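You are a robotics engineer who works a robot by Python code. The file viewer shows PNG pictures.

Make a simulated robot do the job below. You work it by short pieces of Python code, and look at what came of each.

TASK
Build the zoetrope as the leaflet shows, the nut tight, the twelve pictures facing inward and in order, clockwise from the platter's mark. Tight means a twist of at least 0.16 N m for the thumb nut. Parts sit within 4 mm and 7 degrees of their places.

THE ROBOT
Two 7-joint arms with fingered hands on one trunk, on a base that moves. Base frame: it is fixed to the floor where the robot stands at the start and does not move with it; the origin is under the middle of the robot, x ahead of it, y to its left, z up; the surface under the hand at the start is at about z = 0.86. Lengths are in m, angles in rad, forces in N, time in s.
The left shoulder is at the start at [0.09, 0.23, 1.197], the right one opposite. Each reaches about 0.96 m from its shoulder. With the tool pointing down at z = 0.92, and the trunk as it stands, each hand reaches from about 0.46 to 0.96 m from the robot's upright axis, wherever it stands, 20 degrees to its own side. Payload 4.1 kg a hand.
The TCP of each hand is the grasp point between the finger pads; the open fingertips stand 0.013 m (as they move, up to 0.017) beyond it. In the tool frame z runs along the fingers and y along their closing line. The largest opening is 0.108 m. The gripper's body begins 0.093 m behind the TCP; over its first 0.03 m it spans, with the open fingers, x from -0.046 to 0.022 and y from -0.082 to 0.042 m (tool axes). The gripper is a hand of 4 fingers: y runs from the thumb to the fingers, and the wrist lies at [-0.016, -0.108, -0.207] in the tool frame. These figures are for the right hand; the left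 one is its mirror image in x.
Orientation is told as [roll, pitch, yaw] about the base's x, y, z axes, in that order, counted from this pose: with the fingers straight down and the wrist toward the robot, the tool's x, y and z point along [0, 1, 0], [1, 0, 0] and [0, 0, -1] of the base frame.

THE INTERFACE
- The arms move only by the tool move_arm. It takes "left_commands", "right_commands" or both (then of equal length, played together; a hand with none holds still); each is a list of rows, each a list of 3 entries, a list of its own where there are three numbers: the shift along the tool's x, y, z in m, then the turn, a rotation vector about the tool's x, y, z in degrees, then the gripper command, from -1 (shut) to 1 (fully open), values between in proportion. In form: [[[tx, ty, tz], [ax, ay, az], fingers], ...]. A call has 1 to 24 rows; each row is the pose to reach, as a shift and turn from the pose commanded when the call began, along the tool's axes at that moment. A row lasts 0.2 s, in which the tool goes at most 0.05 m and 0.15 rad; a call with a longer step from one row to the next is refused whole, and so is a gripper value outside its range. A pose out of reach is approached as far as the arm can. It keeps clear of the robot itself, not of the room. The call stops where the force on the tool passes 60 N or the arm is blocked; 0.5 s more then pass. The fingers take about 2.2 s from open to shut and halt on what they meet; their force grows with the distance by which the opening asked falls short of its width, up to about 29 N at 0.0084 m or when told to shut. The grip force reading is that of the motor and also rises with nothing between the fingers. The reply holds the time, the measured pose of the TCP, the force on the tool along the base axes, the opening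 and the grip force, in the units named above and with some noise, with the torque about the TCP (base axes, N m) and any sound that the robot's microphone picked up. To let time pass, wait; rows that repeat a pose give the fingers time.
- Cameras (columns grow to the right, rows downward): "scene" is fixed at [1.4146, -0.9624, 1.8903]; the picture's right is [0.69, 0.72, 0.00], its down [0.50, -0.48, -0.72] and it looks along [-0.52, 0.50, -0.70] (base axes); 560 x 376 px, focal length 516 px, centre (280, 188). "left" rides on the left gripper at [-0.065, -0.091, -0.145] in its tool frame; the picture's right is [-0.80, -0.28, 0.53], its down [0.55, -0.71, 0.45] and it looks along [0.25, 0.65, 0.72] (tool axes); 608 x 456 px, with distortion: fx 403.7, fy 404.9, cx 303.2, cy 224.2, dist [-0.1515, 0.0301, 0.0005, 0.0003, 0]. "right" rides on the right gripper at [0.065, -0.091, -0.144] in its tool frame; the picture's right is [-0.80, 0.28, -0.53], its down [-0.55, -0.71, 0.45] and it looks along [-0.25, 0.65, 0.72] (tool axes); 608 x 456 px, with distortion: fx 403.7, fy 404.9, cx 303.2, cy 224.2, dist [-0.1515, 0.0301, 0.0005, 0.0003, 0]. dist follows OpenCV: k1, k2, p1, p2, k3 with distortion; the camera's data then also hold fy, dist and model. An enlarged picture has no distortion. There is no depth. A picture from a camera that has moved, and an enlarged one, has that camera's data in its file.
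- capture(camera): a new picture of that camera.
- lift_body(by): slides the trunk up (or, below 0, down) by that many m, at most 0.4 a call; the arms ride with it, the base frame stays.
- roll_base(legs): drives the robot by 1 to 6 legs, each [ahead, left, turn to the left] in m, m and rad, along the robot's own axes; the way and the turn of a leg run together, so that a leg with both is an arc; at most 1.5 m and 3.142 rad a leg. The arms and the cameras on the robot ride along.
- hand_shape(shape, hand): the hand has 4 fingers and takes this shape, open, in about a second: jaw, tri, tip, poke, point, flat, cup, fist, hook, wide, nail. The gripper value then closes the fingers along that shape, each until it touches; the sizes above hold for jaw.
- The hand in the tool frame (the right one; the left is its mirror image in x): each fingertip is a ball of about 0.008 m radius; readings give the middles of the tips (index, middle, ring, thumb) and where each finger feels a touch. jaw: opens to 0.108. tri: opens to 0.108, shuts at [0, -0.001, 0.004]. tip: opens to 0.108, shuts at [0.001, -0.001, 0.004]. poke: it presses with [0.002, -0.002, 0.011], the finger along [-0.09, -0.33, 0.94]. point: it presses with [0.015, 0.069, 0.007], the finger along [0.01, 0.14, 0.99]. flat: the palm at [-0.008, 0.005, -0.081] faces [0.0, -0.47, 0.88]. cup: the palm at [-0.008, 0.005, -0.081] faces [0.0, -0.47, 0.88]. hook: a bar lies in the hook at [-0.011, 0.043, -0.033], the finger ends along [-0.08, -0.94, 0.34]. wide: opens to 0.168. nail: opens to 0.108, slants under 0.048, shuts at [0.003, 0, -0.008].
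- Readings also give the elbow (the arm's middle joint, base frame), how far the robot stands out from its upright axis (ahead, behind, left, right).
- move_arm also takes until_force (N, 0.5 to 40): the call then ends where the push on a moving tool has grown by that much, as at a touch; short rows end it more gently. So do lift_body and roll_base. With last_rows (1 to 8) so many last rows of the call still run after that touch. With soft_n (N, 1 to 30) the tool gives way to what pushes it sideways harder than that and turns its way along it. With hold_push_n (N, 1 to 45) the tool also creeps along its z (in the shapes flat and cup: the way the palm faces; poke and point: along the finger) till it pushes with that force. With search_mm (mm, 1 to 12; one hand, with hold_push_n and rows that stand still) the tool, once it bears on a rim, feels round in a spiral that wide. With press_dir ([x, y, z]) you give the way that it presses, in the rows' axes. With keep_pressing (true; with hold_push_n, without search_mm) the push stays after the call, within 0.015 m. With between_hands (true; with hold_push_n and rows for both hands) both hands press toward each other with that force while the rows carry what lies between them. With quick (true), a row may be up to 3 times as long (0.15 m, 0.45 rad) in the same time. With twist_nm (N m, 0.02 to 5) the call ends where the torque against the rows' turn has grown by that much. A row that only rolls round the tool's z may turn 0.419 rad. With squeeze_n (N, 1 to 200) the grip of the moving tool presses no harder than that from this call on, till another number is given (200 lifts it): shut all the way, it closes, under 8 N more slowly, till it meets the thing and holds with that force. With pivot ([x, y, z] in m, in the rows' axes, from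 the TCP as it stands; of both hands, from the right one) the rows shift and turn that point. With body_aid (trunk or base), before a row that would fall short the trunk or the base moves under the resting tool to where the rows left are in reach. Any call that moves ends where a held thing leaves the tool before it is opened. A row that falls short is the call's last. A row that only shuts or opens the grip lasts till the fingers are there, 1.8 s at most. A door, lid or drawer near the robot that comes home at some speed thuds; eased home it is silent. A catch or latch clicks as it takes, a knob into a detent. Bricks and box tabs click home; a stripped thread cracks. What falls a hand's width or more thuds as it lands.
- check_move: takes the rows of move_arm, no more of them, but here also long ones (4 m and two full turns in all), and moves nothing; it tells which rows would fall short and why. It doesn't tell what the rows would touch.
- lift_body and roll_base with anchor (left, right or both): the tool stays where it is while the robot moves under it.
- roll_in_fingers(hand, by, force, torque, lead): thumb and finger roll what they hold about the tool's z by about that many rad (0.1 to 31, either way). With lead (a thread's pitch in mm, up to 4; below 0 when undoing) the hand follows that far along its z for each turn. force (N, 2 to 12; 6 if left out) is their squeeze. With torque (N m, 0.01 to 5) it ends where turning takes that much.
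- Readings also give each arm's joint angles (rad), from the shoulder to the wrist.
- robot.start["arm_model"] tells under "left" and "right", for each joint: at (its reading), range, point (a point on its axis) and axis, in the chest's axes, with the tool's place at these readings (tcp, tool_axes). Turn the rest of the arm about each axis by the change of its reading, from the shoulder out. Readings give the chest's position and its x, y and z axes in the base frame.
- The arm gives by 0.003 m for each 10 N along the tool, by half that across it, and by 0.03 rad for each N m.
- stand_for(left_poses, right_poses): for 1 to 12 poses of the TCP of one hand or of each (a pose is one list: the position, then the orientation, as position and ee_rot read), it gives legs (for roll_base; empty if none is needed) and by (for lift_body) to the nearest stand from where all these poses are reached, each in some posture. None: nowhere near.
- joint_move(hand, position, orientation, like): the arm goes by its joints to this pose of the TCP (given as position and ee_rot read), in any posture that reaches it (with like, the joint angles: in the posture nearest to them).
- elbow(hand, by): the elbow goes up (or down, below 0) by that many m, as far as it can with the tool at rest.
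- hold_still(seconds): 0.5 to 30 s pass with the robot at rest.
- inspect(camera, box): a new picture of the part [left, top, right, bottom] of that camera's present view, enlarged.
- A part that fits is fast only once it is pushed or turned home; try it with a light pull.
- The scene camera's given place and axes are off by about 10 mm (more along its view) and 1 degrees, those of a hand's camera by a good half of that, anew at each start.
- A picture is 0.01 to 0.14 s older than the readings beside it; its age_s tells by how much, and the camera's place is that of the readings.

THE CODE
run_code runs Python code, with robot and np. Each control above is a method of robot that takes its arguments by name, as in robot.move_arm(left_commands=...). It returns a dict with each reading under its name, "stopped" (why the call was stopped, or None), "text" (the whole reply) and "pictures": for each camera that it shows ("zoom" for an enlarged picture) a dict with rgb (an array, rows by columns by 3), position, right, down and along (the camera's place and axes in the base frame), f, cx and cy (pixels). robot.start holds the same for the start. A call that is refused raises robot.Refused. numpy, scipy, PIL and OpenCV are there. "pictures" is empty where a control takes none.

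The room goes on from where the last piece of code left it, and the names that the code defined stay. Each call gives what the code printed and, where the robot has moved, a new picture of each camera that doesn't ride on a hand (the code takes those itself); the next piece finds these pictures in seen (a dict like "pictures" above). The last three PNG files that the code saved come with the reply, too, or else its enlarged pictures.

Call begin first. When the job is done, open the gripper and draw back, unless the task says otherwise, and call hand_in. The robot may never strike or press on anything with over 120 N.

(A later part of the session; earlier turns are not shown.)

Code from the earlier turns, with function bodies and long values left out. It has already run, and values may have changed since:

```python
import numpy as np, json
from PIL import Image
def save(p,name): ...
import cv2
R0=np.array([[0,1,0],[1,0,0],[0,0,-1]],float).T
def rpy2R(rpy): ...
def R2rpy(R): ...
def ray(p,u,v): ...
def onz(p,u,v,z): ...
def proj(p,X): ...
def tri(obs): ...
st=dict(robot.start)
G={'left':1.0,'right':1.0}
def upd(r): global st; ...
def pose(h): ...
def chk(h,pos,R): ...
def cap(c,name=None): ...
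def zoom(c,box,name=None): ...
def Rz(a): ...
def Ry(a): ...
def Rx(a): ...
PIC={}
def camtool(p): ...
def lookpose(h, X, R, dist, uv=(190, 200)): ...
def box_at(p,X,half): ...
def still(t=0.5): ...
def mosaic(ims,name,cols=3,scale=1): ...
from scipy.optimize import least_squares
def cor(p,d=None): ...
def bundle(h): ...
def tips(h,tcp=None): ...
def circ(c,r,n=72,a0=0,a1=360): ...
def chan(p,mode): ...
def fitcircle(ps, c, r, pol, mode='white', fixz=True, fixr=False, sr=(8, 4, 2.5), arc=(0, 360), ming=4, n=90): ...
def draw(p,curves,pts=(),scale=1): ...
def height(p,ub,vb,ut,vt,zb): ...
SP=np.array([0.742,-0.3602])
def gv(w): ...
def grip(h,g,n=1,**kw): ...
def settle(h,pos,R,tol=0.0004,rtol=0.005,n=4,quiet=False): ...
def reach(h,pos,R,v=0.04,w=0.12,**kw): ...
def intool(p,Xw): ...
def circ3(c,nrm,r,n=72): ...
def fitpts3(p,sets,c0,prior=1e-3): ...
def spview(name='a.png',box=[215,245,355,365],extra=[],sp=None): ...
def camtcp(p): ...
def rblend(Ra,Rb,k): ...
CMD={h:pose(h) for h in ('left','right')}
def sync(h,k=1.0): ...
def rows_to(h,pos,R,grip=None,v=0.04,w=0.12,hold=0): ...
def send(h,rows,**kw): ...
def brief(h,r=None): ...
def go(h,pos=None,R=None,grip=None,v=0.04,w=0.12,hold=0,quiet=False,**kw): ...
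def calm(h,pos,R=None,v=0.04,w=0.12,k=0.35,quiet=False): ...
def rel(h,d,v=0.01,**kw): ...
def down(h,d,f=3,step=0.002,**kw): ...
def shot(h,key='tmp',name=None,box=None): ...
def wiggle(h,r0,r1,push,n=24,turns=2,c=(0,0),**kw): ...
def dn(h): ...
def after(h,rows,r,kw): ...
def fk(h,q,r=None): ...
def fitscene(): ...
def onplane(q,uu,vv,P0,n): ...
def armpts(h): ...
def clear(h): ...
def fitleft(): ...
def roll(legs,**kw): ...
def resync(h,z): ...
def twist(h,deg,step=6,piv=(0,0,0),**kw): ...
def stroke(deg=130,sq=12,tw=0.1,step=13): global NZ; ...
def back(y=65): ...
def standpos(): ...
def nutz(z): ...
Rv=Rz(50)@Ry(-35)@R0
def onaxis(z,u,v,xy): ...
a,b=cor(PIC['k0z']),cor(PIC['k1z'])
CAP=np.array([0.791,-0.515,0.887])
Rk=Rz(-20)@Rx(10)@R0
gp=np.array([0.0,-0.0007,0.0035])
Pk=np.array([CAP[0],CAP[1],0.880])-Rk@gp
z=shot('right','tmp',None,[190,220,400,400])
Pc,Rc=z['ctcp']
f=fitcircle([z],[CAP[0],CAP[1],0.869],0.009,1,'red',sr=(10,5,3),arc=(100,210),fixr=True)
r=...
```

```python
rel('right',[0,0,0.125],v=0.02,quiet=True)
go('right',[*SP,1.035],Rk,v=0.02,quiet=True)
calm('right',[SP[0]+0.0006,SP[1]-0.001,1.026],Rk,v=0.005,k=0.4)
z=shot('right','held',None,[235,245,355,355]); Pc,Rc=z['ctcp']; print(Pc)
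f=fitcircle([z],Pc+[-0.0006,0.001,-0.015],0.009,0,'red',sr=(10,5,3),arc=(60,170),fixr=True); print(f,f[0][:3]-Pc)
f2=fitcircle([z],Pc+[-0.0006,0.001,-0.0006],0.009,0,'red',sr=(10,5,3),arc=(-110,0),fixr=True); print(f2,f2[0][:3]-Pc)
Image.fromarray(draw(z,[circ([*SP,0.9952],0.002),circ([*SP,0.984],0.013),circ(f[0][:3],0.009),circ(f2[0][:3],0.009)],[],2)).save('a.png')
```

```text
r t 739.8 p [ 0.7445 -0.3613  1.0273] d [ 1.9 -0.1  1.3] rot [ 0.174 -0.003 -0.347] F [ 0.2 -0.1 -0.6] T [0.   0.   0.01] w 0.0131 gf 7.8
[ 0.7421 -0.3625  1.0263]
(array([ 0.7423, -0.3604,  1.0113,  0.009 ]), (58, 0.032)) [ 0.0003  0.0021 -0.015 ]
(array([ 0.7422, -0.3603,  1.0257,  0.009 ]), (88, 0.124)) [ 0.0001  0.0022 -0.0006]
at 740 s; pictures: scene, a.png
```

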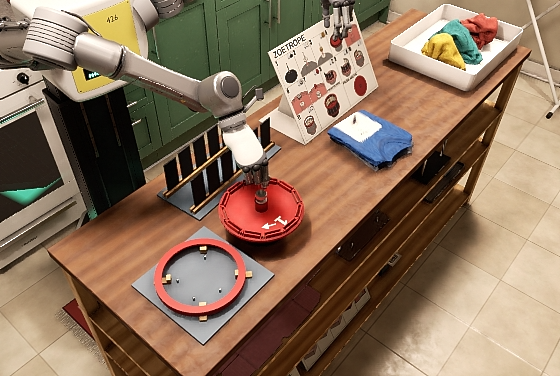

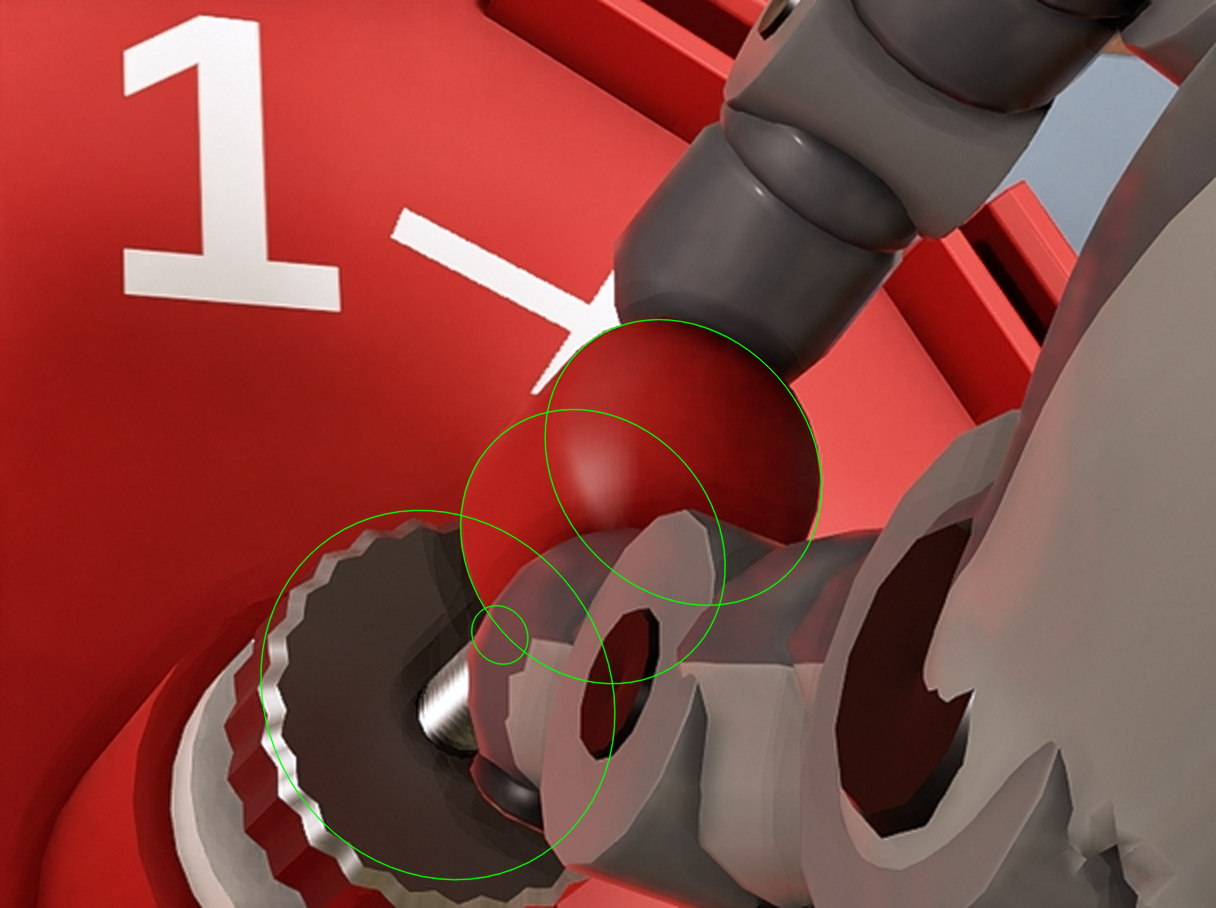

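```python
rim=np.array([(440,527),(385,537),(335,560),(295,610),(283,680),(295,750),(330,820),(380,865),(450,895),(520,895)])/2
Pn=np.array([onz(cor(z),u,v,0.984) for u,v in rim])
s=least_squares(lambda x:np.linalg.norm(Pn[:,:2]-x[:2],axis=1)-x[2],[*SP,0.013],x_scale=0.001); print(s.x,s.fun)
d=s.x[:2]-f[0][:2]; print(d)
rel('right',[d[0],d[1],-0.010],v=0.003,hold=2)
r=down('right',0.022,2.5,0.001)
z=shot('right','held',None,[235,245,355,355]); Pc,Rc=z['ctcp']; print(Pc)
Image.fromarray(draw(z,[],[],2)).save('a.png')
```

```text
[ 0.741  -0.3619  0.0131] [-0.0002 -0.0002  0.0003  0.0004 -0.     -0.0002 -0.0001 -0.0001  0.      0.0002]
[-0.0013 -0.0016]
r t 741.1 p [ 0.7442 -0.3625  1.0164] d [ 2.1  0.3 -0.1] rot [ 0.174 -0.003 -0.345] F [ 0.5  0.9 -0.3] T [ 0.   -0.01 -0.02] w 0.013 gf 7.7
  >> stopped in row 9 (right hand): the force on the tool changed by as much as was asked; the commanded pose now lies on the row's line, as far along as the tool got
r t 743.4 p [ 0.7426 -0.3629  1.0103] d [ 0.5 -0.1  0. ] rot [ 0.174 -0.003 -0.345] F [-1.2  0.5 -0.6] T [-0.01 -0.01 -0.02] w 0.0131 gf 8.5
[ 0.7423 -0.3641  1.0102]
at 743 s; pictures: scene, a.png
```

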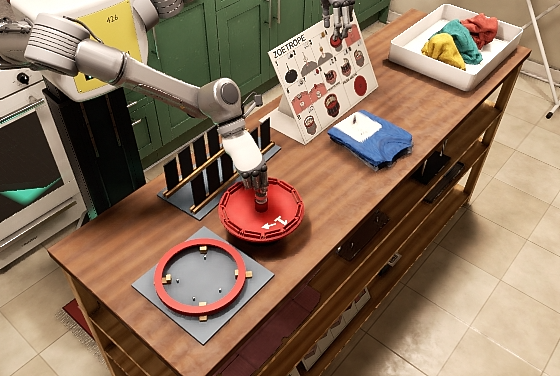

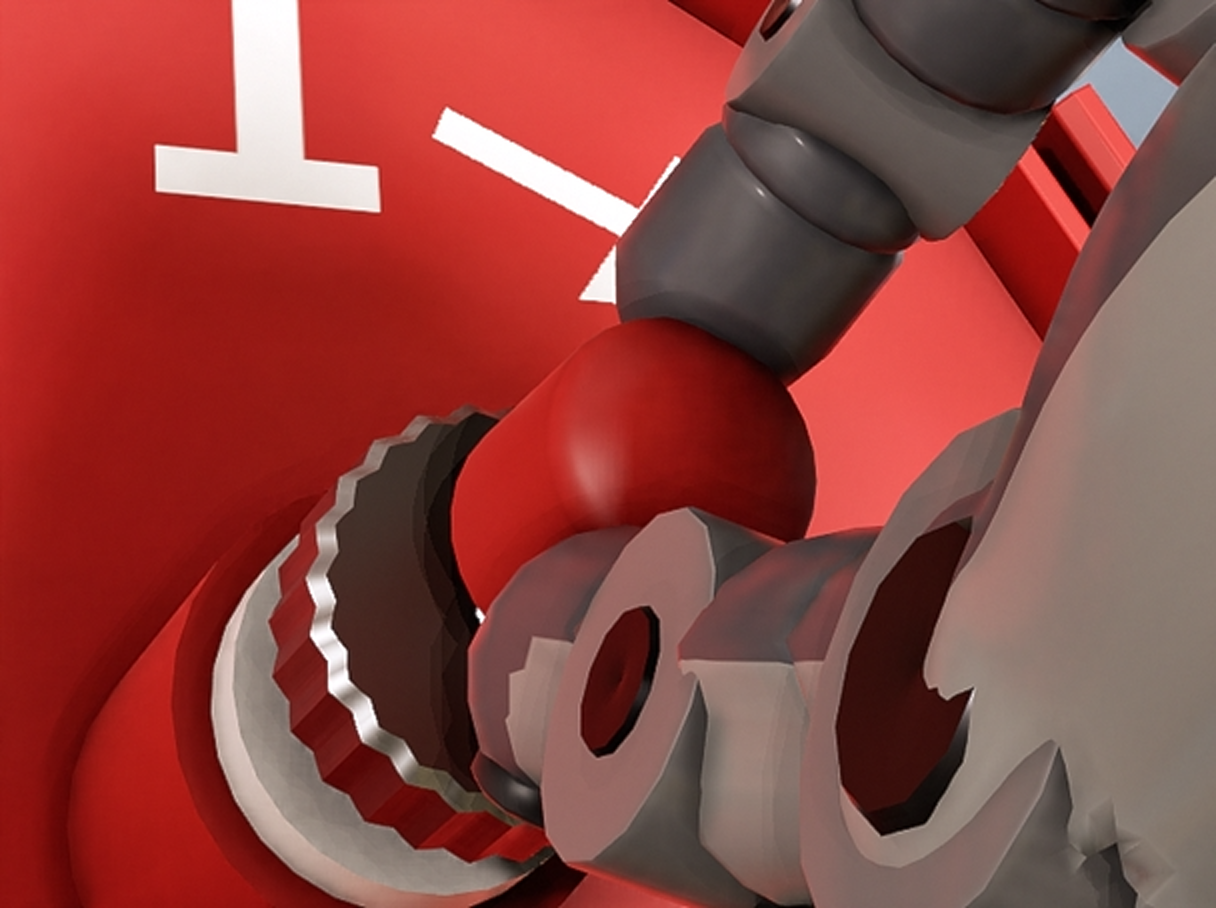

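```python
rim=np.array([(470,412),(420,432),(375,470),(340,520),(330,590),(345,660),(380,725),(430,772)])/2
Pn=np.array([onz(cor(z),u,v,0.984) for u,v in rim])
s=least_squares(lambda x:np.linalg.norm(Pn[:,:2]-x[:2],axis=1)-0.0131,[*SP],x_scale=0.001); print(s.x)
f=fitcircle([z],Pc+[0.0003,0.002,-0.015],0.009,0,'red',sr=(10,5,3),arc=(60,150),fixr=True); print(f)
r=wiggle('right',0.0003,0.0012,2.5,c=(-0.0007,0.0007),press_dir=dn('right'))
z=shot('right','held',None,[235,245,355,355]); Pc,Rc=z['ctcp']; print(Pc)
Image.fromarray(draw(z,[],[],2)).save('a.png')
```

```text
[ 0.7425 -0.3614]
(array([ 0.7428, -0.3613,  0.9952,  0.009 ]), (77, 0.023))
r t 748.7 p [ 0.742  -0.3618  1.0015] d [0.6 0.3 0. ] rot [ 0.175 -0.003 -0.347] F [1.1 0.8 3.9] T [ 0.01 -0.03  0.01] w 0.0122 gf 8.1
[ 0.7415 -0.362   1.0005]
at 749 s; pictures: scene, a.png
```

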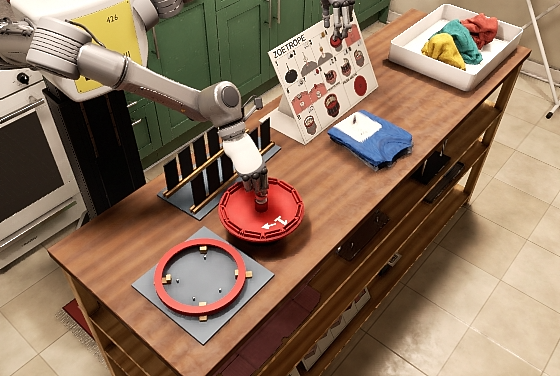

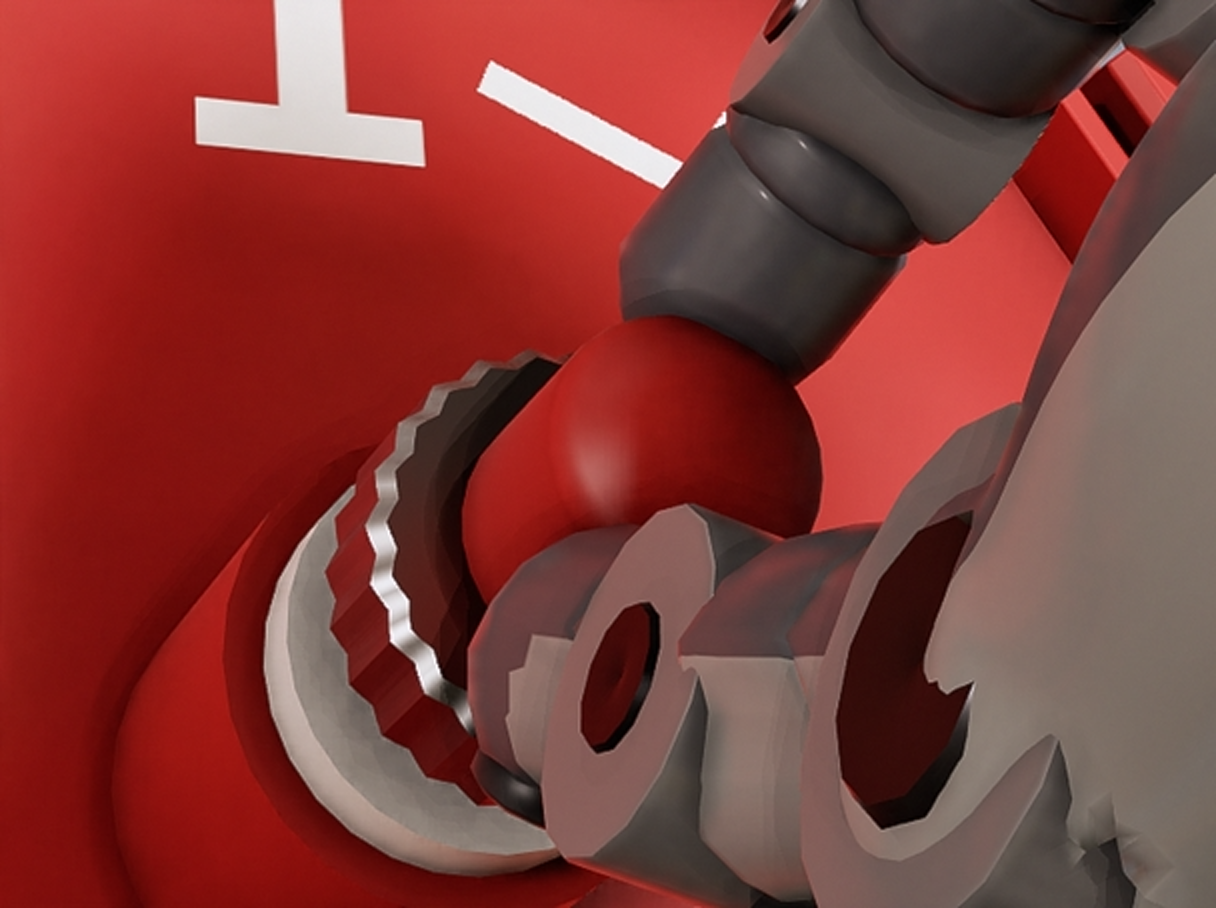

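```python
r=go('right',None,None,hold=8,hold_push_n=6,press_dir=dn('right'))
r=go('right',None,None,hold=4,hold_push_n=1,press_dir=dn('right'))
r=grip('right',gv(0.035),3)
rel('right',[0,0,0.035],quiet=True)
go('right',[0.73,-0.45,1.05],Rz(20)@R0,quiet=True)
P=lookpose('right',[*SP,0.98],Rv,0.26,(200,200))
calm('right',P+[0,0,0.005],Rv,v=0.02)
p=shot('right'); z=shot('right','side2',None,box_at(cor(p),[*SP,0.98],60))
Image.fromarray(draw(z,[circ([*SP,0.984],0.013)],[[*SP,zz] for zz in (0.9662,0.9952)],2)).save('a.png')
```

```text
r t 751.0 p [ 0.7417 -0.3615  1.001 ] d [0.3 0.6 0. ] rot [ 0.175 -0.004 -0.347] F [0.7 1.  5. ] T [ 0.   -0.02  0.  ] w 0.0125 gf 8.1
r t 752.5 p [ 0.7422 -0.3615  1.0019] d [0.8 0.6 0. ] rot [ 0.174 -0.003 -0.345] F [-2.3 -1.1  0.2] T [-0.02 -0.01 -0.01] w 0.0119 gf 8.0
  >> heard: snap
r t 760.0 p [ 0.7323 -0.4695  1.    ] d [-0.  -0.2 -0.2] rot [-0.001 -0.609  0.866] F [0.  0.4 0.9] T [-0.02 -0.02  0.03] w 0.0345 gf 0.0
at 760 s; pictures: scene, a.png
```

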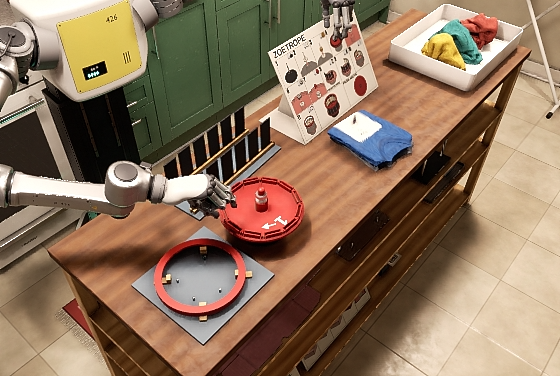

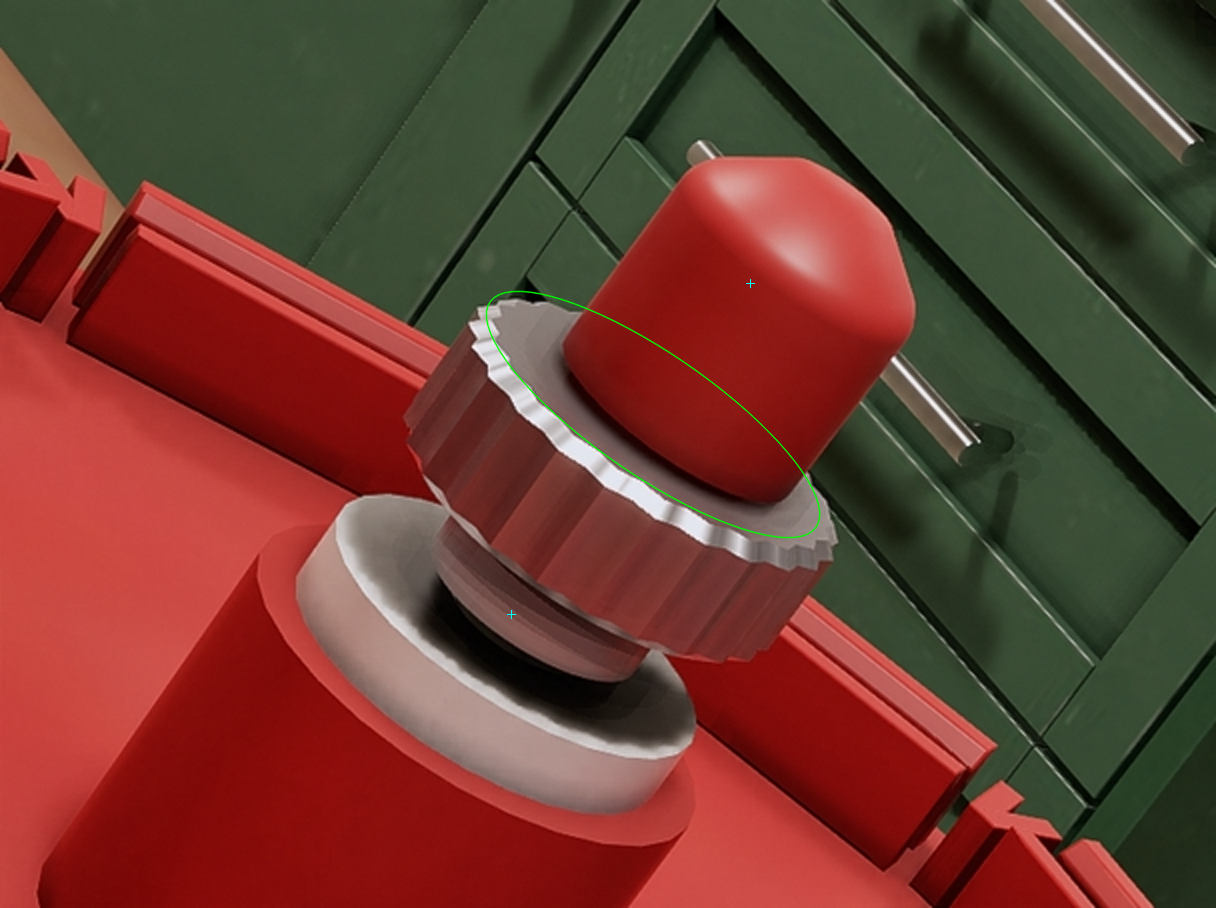

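```python
go('right',[0.68,-0.5,1.08],Rz(20)@R0,quiet=True)
r=upd(robot.hand_shape(shape='tri',hand='right')); G['right']=1
r=grip('right',gv(0.03),1,squeeze_n=200)
rv=[([0.42,-0.50,1.10],Rz(20)@R0),([0.40,-0.36,1.10],Rz(25)@R0)]
rk=[]
for i,(P,R) in enumerate(rv):
    t=chk('right',P,R)['text']; print(t[:150])
    if 'every row' not in t: continue
    calm('right',P,R,k=0.5); print(clear('right'),st['right_elbow'])
    shot('right',f'r{i}'); rk.append(f'r{i}')
mosaic([PIC[k] for k in rk],'a.png',2)
```

```text
right hand would fall short: row 2 (row 2: joint 3, 4 at its end (1 is at the shoulder); short by 0.098 m and 0.0 rad; another posture of the arm reac
every row is in reach
right fingertips at the last pose, as now bent (base frame): [[0.417, -0.342, 1.097], [0.426, -0.357, 1.097], [0.406, -0.387, 1.
r t 769.9 p [ 0.4034 -0.359   1.1033] d [3.4 1.  3.3] rot [0.    0.002 0.436] F [-0.2  1.2  0.2] T [ 0.06  0.04 -0.01] w 0.0296 gf 0.0
(np.float64(0.304), array([ 0.4034, -0.359 ,  1.1033])) [0.2145, -0.5664, 1.5867]
at 770 s; pictures: scene, a.png
```

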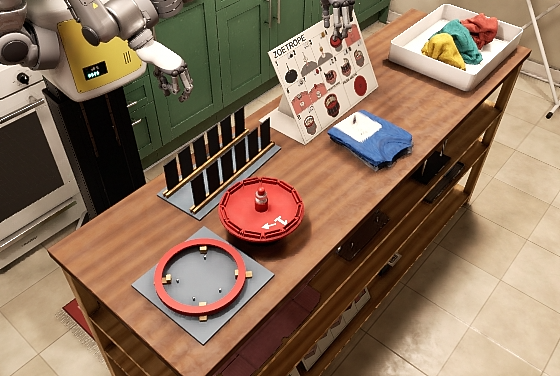

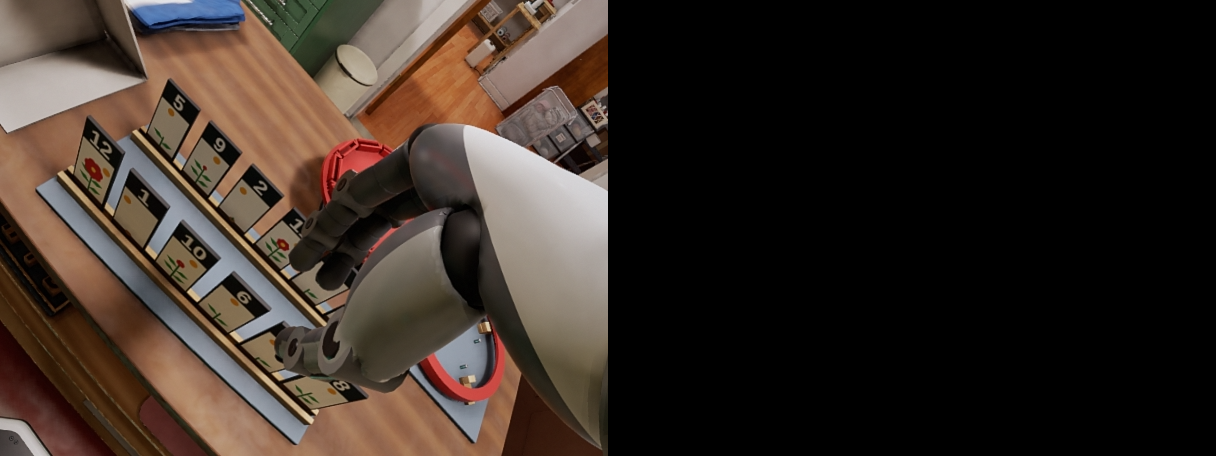

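```python
shot('right','r1z',None,[30,60,330,285])
go('right',[0.52,-0.5,1.12],Rz(15)@R0)
r=upd(robot.elbow(hand='right',by=-0.3)); print(r['right_elbow'],r['right_joint angles'],r['stopped'])
roll([[-0.05,0.2,0.0]]); print(clear('left'),clear('right')); brief('right')
rv=[([0.45,-0.34,1.06],Rz(15)@R0),([0.45,-0.52,1.06],Rz(15)@R0),([0.55,-0.50,1.08],Rz(15)@Ry(25)@R0),([0.53,-0.32,1.08],Rz(15)@Ry(25)@R0)]
rk=[]
for i,(P,R) in enumerate(rv):
    t=chk('right',P,R)['text']; print(t[:150].split('\n')[0])
    if 'every row' not in t: continue
    calm('right',P,R,k=0.5); print(clear('right'),st['right_elbow'])
    shot('right',f'r{i+2}'); shot('right',f'r{i+2}z',None,[0,90,360,360]); rk.append(f'r{i+2}z')
mosaic([cv2.resize(PIC[k]['rgb'],None,fx=1.5,fy=1.5,interpolation=cv2.INTER_CUBIC) for k in rk],'a.png',2); print(rk)
```

```text
>> right hand out of reach, approached as far as the arm can: row 1 (row 1: joint 1, 3, 4 at its end (1 is at the shoulder); short by 0.031 m and 0.035 rad)
r t 770.5 p [ 0.408  -0.3616  1.104 ] d [0. 0. 0.] rot [0.002 0.002 0.436] F [0.8 0.  0.2] T [ 0.02  0.01 -0.01] w 0.0296 gf 0.1
[0.2239, -0.5657, 1.5864] [2.89, 0.48, -2.571, 2.475, 0.281, -0.241, 2.932] None
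None [-0.0311, -0.198, 0.008]
(np.float64(0.155), array([0.5336, 0.2454, 1.2117])) (np.float64(0.133), array([ 0.3547, -0.1579,  1.1029]))
r t 773.8 p [ 0.3547 -0.1579  1.1029] d [0. 0. 0.] rot [-0.004  0.01   0.419] F [-0.4  0.5  1.2] T [ 0.02 -0.01  0.03] w 0.0296 gf 0.1
right hand would fall short: row 1, 2 (row 1: joint 1, 3, 4 at its end (1 is at the shoulder); short by 0.104 m and 0.07 rad; another posture of the a
right hand would fall short: row 1, 2 (row 1: joint 1, 3, 4 at its end (1 is at the shoulder); short by 0.188 m and 0.07 rad; another posture of the a
right hand would fall short: row 1, 2 (row 1: joint 1, 3, 4 at its end (1 is at the shoulder); short by 0.196 m and 0.227 rad; another posture of the 
every row is in reach
r t 777.2 p [ 0.5314 -0.3179  1.0786] d [ 1.4  2.1 -1.4] rot [0.001 0.43  0.265] F [0.4 0.6 0.2] T [ 0.01 -0.01  0.01] w 0.0296 gf 0.0
(np.float64(0.271), array([ 0.5314, -0.3179,  1.0786])) [0.3273, -0.5463, 1.4678]
['r5z']
at 777 s; pictures: scene, a.png
```

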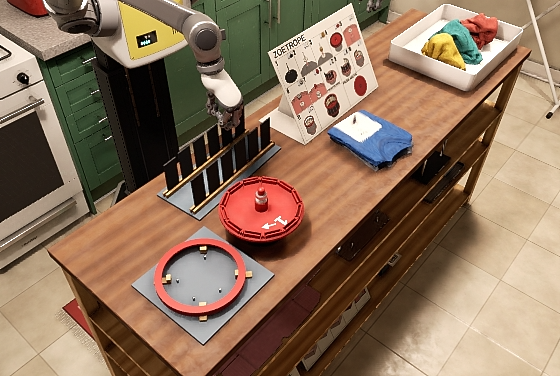

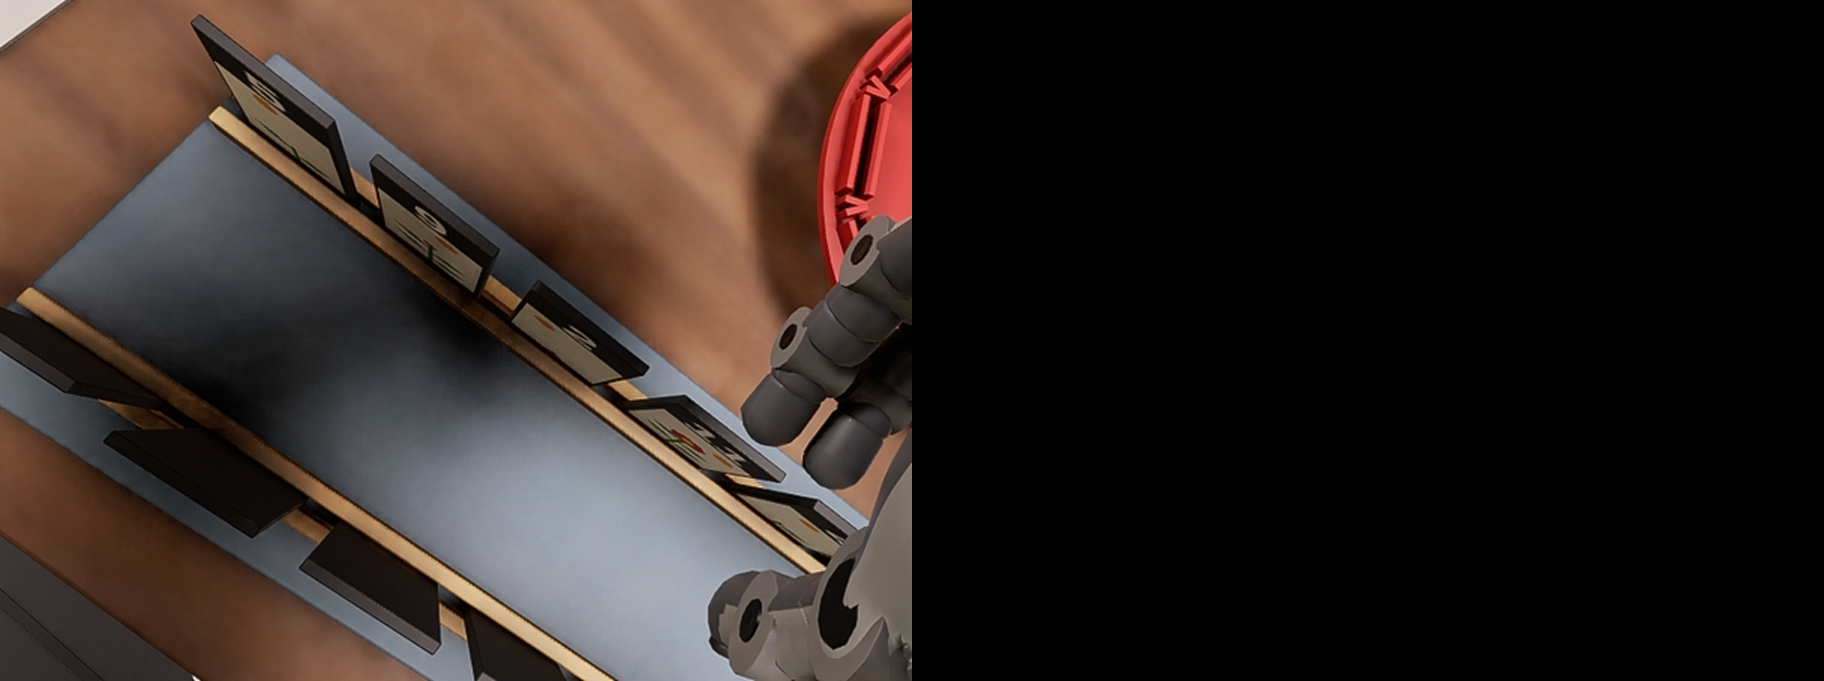

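```python
print(st['right_joint angles'])
go('right',[0.6,-0.42,1.17],Rz(10)@R0); print(st['right_joint angles'],st['right_elbow'])
def repose(pos=[0.6,-0.45,1.17],yaw=10,like=[1.0,1.1,-0.9,1.8,1.3,-1.3,0.7]):
    r=upd(robot.joint_move(hand='right',position=list(map(float,pos)),orientation=[0,0,float(np.radians(yaw))],like=like)); still(); CMD['right']=(np.array(pos,float),Rz(yaw)@R0); brief('right'); print(r['right_joint angles'],r['right_elbow'],r['stopped'])
repose()
rk=[]
for i,(P,R) in enumerate(rv[:3]):
    t=chk('right',P,R)['text']; print(t[:150].split('\n')[0])
    if 'every row' not in t: continue
    calm('right',P,R,k=0.5); print(clear('right'),st['right_elbow'],st['right_joint angles'])
    shot('right',f'r{i+2}'); shot('right',f'r{i+2}z',None,[0,90,360,360]); rk.append(f'r{i+2}z')
mosaic([cv2.resize(PIC[k]['rgb'],None,fx=1.5,fy=1.5,interpolation=cv2.INTER_CUBIC) for k in rk+['r1z']],'a.png',2); print(rk)
```

```text
[2.265, 0.888, -2.182, 1.979, 2.014, -0.813, 0.918]
r t 778.5 p [ 0.5985 -0.4207  1.17  ] d [-1.5 -0.7  0. ] rot [-0.002  0.001  0.18 ] F [0.  0.4 0.4] T [ 0.   -0.01  0.  ] w 0.0296 gf 0.0
[2.274, 1.262, -2.157, 2.066, 1.497, -0.773, 1.094] [0.257, -0.6622, 1.4462]
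r t 781.6 p [ 0.6007 -0.4506  1.1717] d [ 0.7 -0.6  1.7] rot [ 0.002 -0.004  0.173] F [ 0.7 -0.1 -0.5] T [0.   0.   0.03] w 0.0296 gf 0.1
[1.26, 1.229, -0.78, 2.035, 1.292, -1.478, 0.904] [0.3097, -0.7245, 1.2333] None
right hand would fall short: row 2 (row 2: joint 4, 6 at its end (1 is at the shoulder); short by 0.05 m and 0.017 rad; another posture of the arm rea
right hand would fall short: row 1 (row 1: joint 4 at its end (1 is at the shoulder); short by 0.02 m and 0.017 rad; another posture of the arm reache
every row is in reach
r t 784.3 p [ 0.55   -0.4991  1.0804] d [0.  0.9 0.4] rot [-0.003  0.436  0.259] F [-0.4 -0.1  0.1] T [-0.05 -0.01 -0.02] w 0.0296 gf 0.1
(np.float64(0.452), array([ 0.55  , -0.4991,  1.0804])) [0.3033, -0.7269, 1.2179] [1.203, 1.229, -0.85, 1.922, 1.562, -1.646, 0.691]
['r4z']
at 784 s; pictures: scene, a.png
```

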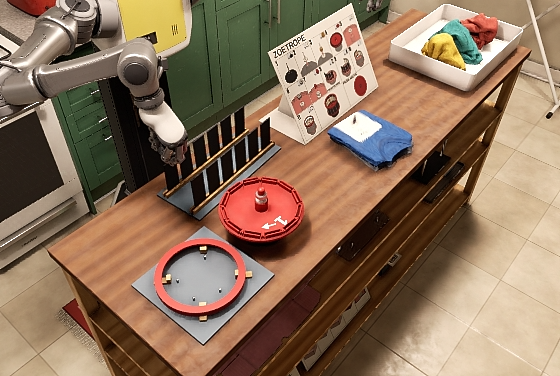

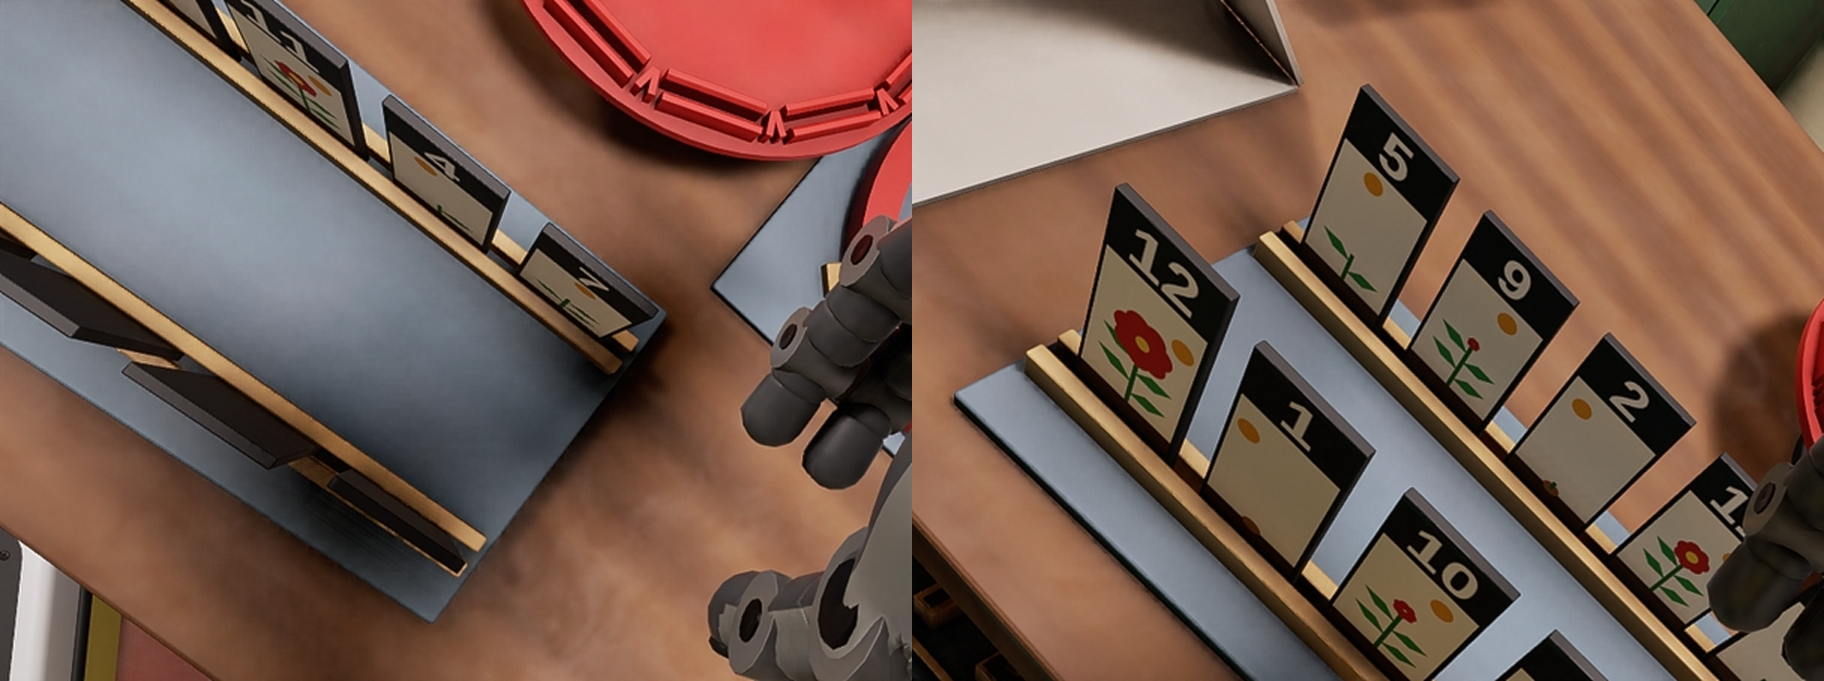

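```python
a,b,c4=cor(PIC['r1z']),cor(PIC['r5z']),cor(PIC['r4z'])
D={5:[((1361,87),(191,22)),((1452,186),(328,127))],9:[((1484,213),(369,163)),((1574,309),(493,260))],2:[((1604,336),(532,289)),((1690,429),(643,376))],1:[((1258,343),(104,441)),((1368,462),(253,538))],10:[((1407,491),(300,568)),((1514,604),(433,654))],12:[((1231,303),(68,394))]}
for n,L_ in D.items():
    print(n,[ (lambda t:(t[0],t[1][0]))(tri([(a,(ua[0]-912)/1.5,ua[1]/1.5),(b,ub[0]/1.5,ub[1]/1.5)])) for ua,ub in L_])
```

```text
5 [(array([ 0.5213, -0.1291,  0.976 ]), array([0.5, 0.6])), (array([ 0.5305, -0.1713,  0.9731]), array([0.3, 0.3]))]
9 [(array([ 0.5316, -0.1866,  0.977 ]), array([0.7, 0.7])), (array([ 0.5402, -0.2299,  0.9756]), array([0.7, 0.5]))]
2 [(array([ 0.5429, -0.2438,  0.977 ]), array([1.1, 0.8])), (array([ 0.5514, -0.2869,  0.9752]), array([1.1, 0.6]))]
1 [(array([ 0.4335, -0.2054,  0.9782]), array([1.4, 1.2])), (array([ 0.4413, -0.2486,  0.9752]), array([0.7, 0.5]))]
10 [(array([ 0.4444, -0.2624,  0.9782]), array([1.5, 1.1])), (array([ 0.4523, -0.3057,  0.9759]), array([1. , 0.6]))]
12 [(array([ 0.4351, -0.1905,  0.9761]), array([1.3, 1.2]))]
at 784 s; pictures: none, as the robot has not moved
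```

```python
RACK={5:(0.526,-0.150),9:(0.536,-0.208),2:(0.547,-0.265),11:(0.558,-0.322),4:(0.569,-0.379),7:(0.580,-0.436),12:(0.431,-0.169),1:(0.4374,-0.227),10:(0.448,-0.284),6:(0.459,-0.341),3:(0.470,-0.398),8:(0.481,-0.455)}
for n,pts in {4:[(382,104),(504,198)],7:[(545,230),(654,320)],3:[(123,372),(268,468)],8:[(327,487),(460,573)],11:[(341,70)],6:[(70,337)]}.items():
    print(n,[onz(c4,u/1.5,v/1.5,0.976) for u,v in pts])
y=np.radians(11)
ps=[[0.431,-0.169,0.968,0,0,y],[0.431,-0.169,1.10,0,0,y],[0.481,-0.455,0.968,0,0,y],[0.481,-0.455,1.10,0,0,y],[0.448,-0.284,1.10,0,0,y],[0.838,-0.345,1.03,0,0,y],[0.838,-0.345,1.17,0,0,y],[0.815,-0.298,1.03,0,0,np.radians(41)]]
r=robot.stand_for(right_poses=ps); print(r['text']); print(st['robot x, y, heading'],st['trunk travel left (down, up)'])
J,P,R=fk('right',st['right_joint angles']); print(J)
```

```text
4 [array([ 0.5632, -0.3587,  0.976 ]), array([ 0.5722, -0.4011,  0.976 ])]
7 [array([ 0.5753, -0.4162,  0.976 ]), array([ 0.5828, -0.4596,  0.976 ])]
3 [array([ 0.4647, -0.3774,  0.976 ]), array([ 0.4728, -0.4198,  0.976 ])]
8 [array([ 0.48  , -0.4339,  0.976 ]), array([ 0.4889, -0.4772,  0.976 ])]
11 [array([ 0.5608, -0.3446,  0.976 ])]
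6 [array([ 0.4619, -0.3628,  0.976 ])]
legs: [[0.075, 0.0, 0.0], [0.0, 0.0, 0.262]]
by: -0.1
[-0.0311, -0.198, 0.008] [-0.693, 0.247]
[[ 0.0301 -0.3461  1.1839]
 [ 0.051  -0.4152  1.1982]
 [ 0.1163 -0.5096  1.2036]
 [ 0.2933 -0.7123  1.2241]
 [ 0.3764 -0.6452  1.2512]
 [ 0.5515 -0.5015  1.309 ]
 [ 0.5623 -0.4993  1.2552]]
at 784 s; pictures: scene
```

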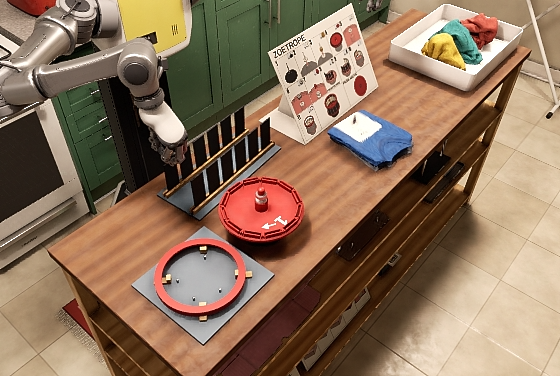

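```python
RACK.update({4:(0.5677,-0.380),7:(0.579,-0.438),3:(0.469,-0.3986),8:(0.4845,-0.4555),11:(0.557,-0.323),6:(0.458,-0.341)})
def baseto(x,y,hd=0.0):
    X_,Y_,H_=st['robot x, y, heading']; d=Rz(-np.degrees(H_))[:2,:2]@np.array([x-X_,y-Y_])
    return roll([[float(d[0]),float(d[1]),float(hd-H_)]])
go('left',CMD['left'][0]+[0.02,0,0.07],None,quiet=True)
go('right',[0.62,-0.40,1.15],Rz(11)@R0,quiet=True)
baseto(0.025,-0.30)
PZ=np.array([*SP,0.94])
qv=[(Rz(11)@Ry(30)@R0,0.30,(200,230),PZ+[0.03,0,0]),(Rz(11)@R0,0.30,(200,240),PZ+[0.05,0.01,0])]
qk=[]
for i,(R,d,uv,Xc) in enumerate(qv):
    P=lookpose('right',Xc,R,d,uv); t=chk('right',P,R)['text']; print(P,t[:150].split('\n')[0])
    if 'every row' not in t or P[2]<1.03: continue
    calm('right',P,R,k=0.5); print(st['right_elbow'],st['right_joint angles'])
    p=shot('right',f'q{i}'); shot('right',f'q{i}z',None,box_at(cor(p),PZ+[0.09,0.01,0],110)); qk+=[f'q{i}',f'q{i}z']
mosaic([cv2.resize(PIC[k]['rgb'],None,fx=1.5,fy=1.5,interpolation=cv2.INTER_CUBIC) for k in qk],'a.png',2); print(qk)
```

```text
None [0.0255, -0.2947, 0.008]
[ 0.7708 -0.4118  1.0687] every row is in reach
r t 791.1 p [ 0.768  -0.4126  1.0672] d [-2.8 -0.8 -1.5] rot [-0.003  0.525  0.191] F [ 0.4 -0.6  0.2] T [-0.01  0.01 -0.01] w 0.0296 gf 0.1
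[0.5011, -0.5867, 1.2237] [1.525, 0.532, -1.04, 1.059, 1.407, -1.695, 0.618]
[ 0.7334 -0.409   1.049 ] every row is in reach
r t 794.0 p [ 0.7328 -0.4074  1.0498] d [-0.6  1.6  0.8] rot [-0.002  0.     0.189] F [0.5 0.5 1.5] T [-0.02  0.01  0.01] w 0.0296 gf 0.0
[0.4533, -0.7143, 1.1661] [1.285, 0.82, -1.044, 1.843, 0.958, -1.407, 1.07]
['q0', 'q0z', 'q1', 'q1z']
at 794 s; pictures: scene, a.png
```

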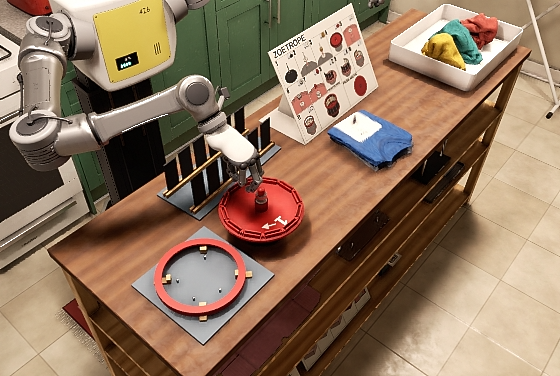

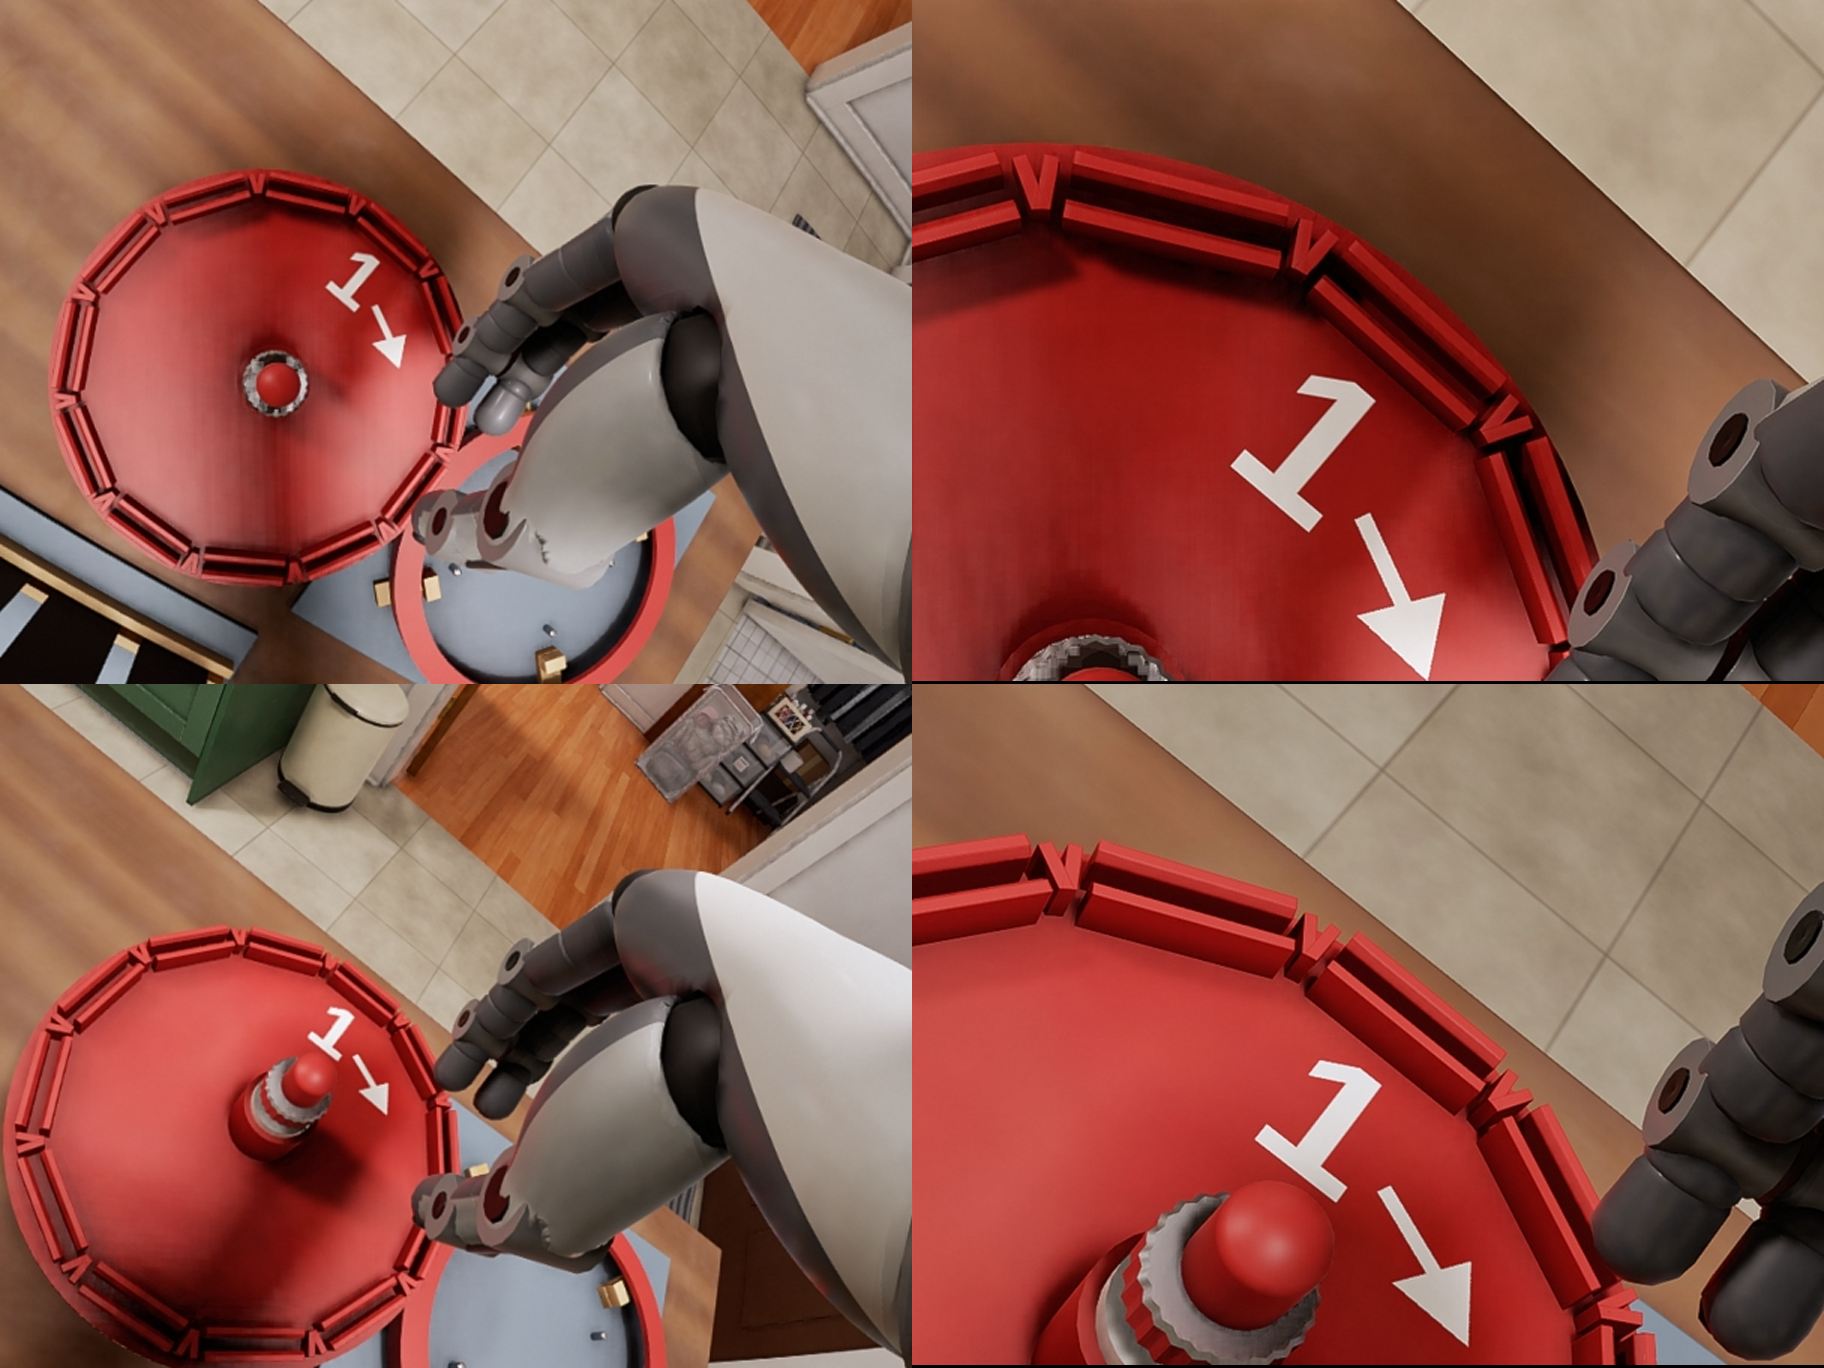

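```python
a,b=cor(PIC['q0z']),cor(PIC['q1z'])
def T2(ua,ub): 
    X_,e=tri([(a,(ua[0]-912+.5)/1.5-.5,(ua[1]+.5)/1.5-.5),(b,(ub[0]-912+.5)/1.5-.5,(ub[1]-684+.5)/1.5-.5)]); return X_,e[0],np.linalg.norm(X_[:2]-SP).round(4),np.degrees(np.arctan2(*(X_[:2]-SP)[::-1])).round(1)
for n,ua,ub in [('in L',(1308,290),(1326,964)),('in R',(1471,424),(1483,1087)),('out L',(1359,241),(1362,935)),('out R',(1509,385),(1505,1055)),('s12 in L',(1063,217),(1088,893)),('s12 in R',(1276,267),(1292,947)),('s12 out L',(1076,151),(1101,841)),('1 footL',(1231,466),(1255,1139)),('1 footR',(1311,531),(1336,1203)),('arrow',(1428,680),(1467,1346))]: print(n,T2(ua,ub))
def ortho(p,c,z,half=(0.04,0.04),res=0.0001,yaw=0):
    q=cor(p); xs=np.arange(-half[0],half[0],res); ys=np.arange(half[1],-half[1],-res)
    U,V=np.meshgrid(xs,ys); R=Rz(yaw); Pw=np.array([c[0],c[1],z])+V.ravel()[:,None]*R[:,0]-U.ravel()[:,None]*R[:,1]
    uv=proj(q,Pw).reshape(*U.shape,2).astype('f4'); return cv2.remap(p['rgb'],uv[...,0],uv[...,1],cv2.INTER_CUBIC)
```

```text
in L (array([ 0.8275, -0.3331,  0.9489]), array([1. , 0.9]), np.float64(0.0897), np.float64(17.6))
in R (array([ 0.8333, -0.3729,  0.9473]), array([0.7, 0.6]), np.float64(0.0922), np.float64(-7.9))
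out L (array([ 0.8428, -0.3332,  0.9449]), array([1.9, 1.7]), np.float64(0.1044), np.float64(15.0))
out R (array([ 0.845 , -0.3725,  0.9459]), array([-0.3, -0.3]), np.float64(0.1037), np.float64(-6.8))
s12 in L (array([ 0.8043, -0.2936,  0.9448]), array([0.3, 0.2]), np.float64(0.0912), np.float64(46.9))
s12 in R (array([ 0.8267, -0.326 ,  0.9466]), array([1.1, 0.9]), np.float64(0.0913), np.float64(22.0))
s12 out L (array([ 0.8145, -0.287 ,  0.9458]), array([1.5, 1.3]), np.float64(0.103), np.float64(45.3))
1 footL (array([ 0.7957, -0.3471,  0.9343]), array([0.9, 0.8]), np.float64(0.0553), np.float64(13.8))
1 footR (array([ 0.7981, -0.367 ,  0.9331]), array([0.7, 0.7]), np.float64(0.0565), np.float64(-6.9))
arrow (array([ 0.7936, -0.4049,  0.9337]), array([0.6, 0.6]), np.float64(0.0683), np.float64(-40.9))
at 794 s; pictures: none, as the robot has not moved
```

```python
ZS=0.946
def gridded(im,res,half):
    im=np.clip(im.astype(float)*1.5,0,255).astype(np.uint8).copy(); h,w=im.shape[:2]
    for mm in range(-100,101,5):
        u=int(round((mm/1000+half[0])/res)); v=int(round((half[1]-mm/1000)/res))
        if 0<=u<w: cv2.line(im,(u,0),(u,10),(0,255,0),1); cv2.putText(im,str(mm),(u-8,24),0,0.4,(0,255,0))
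        if 0<=v<h: cv2.line(im,(0,v),(10,v),(0,255,0),1); cv2.putText(im,str(mm),(12,v+4),0,0.4,(0,255,0))
    return im
ims=[]
for k,th in (('q0z',4.3),('q0z',34.3),('q1z',4.3)):
    c=SP+0.097*np.array([np.cos(np.radians(th)),np.sin(np.radians(th))])
    ims.append(gridded(ortho(PIC[k],c,ZS,(0.035,0.014),0.00005,th),0.00005,(0.035,0.014)))
mosaic(ims,'a.png',1)
```

```text
at 794 s; pictures: a.png
```

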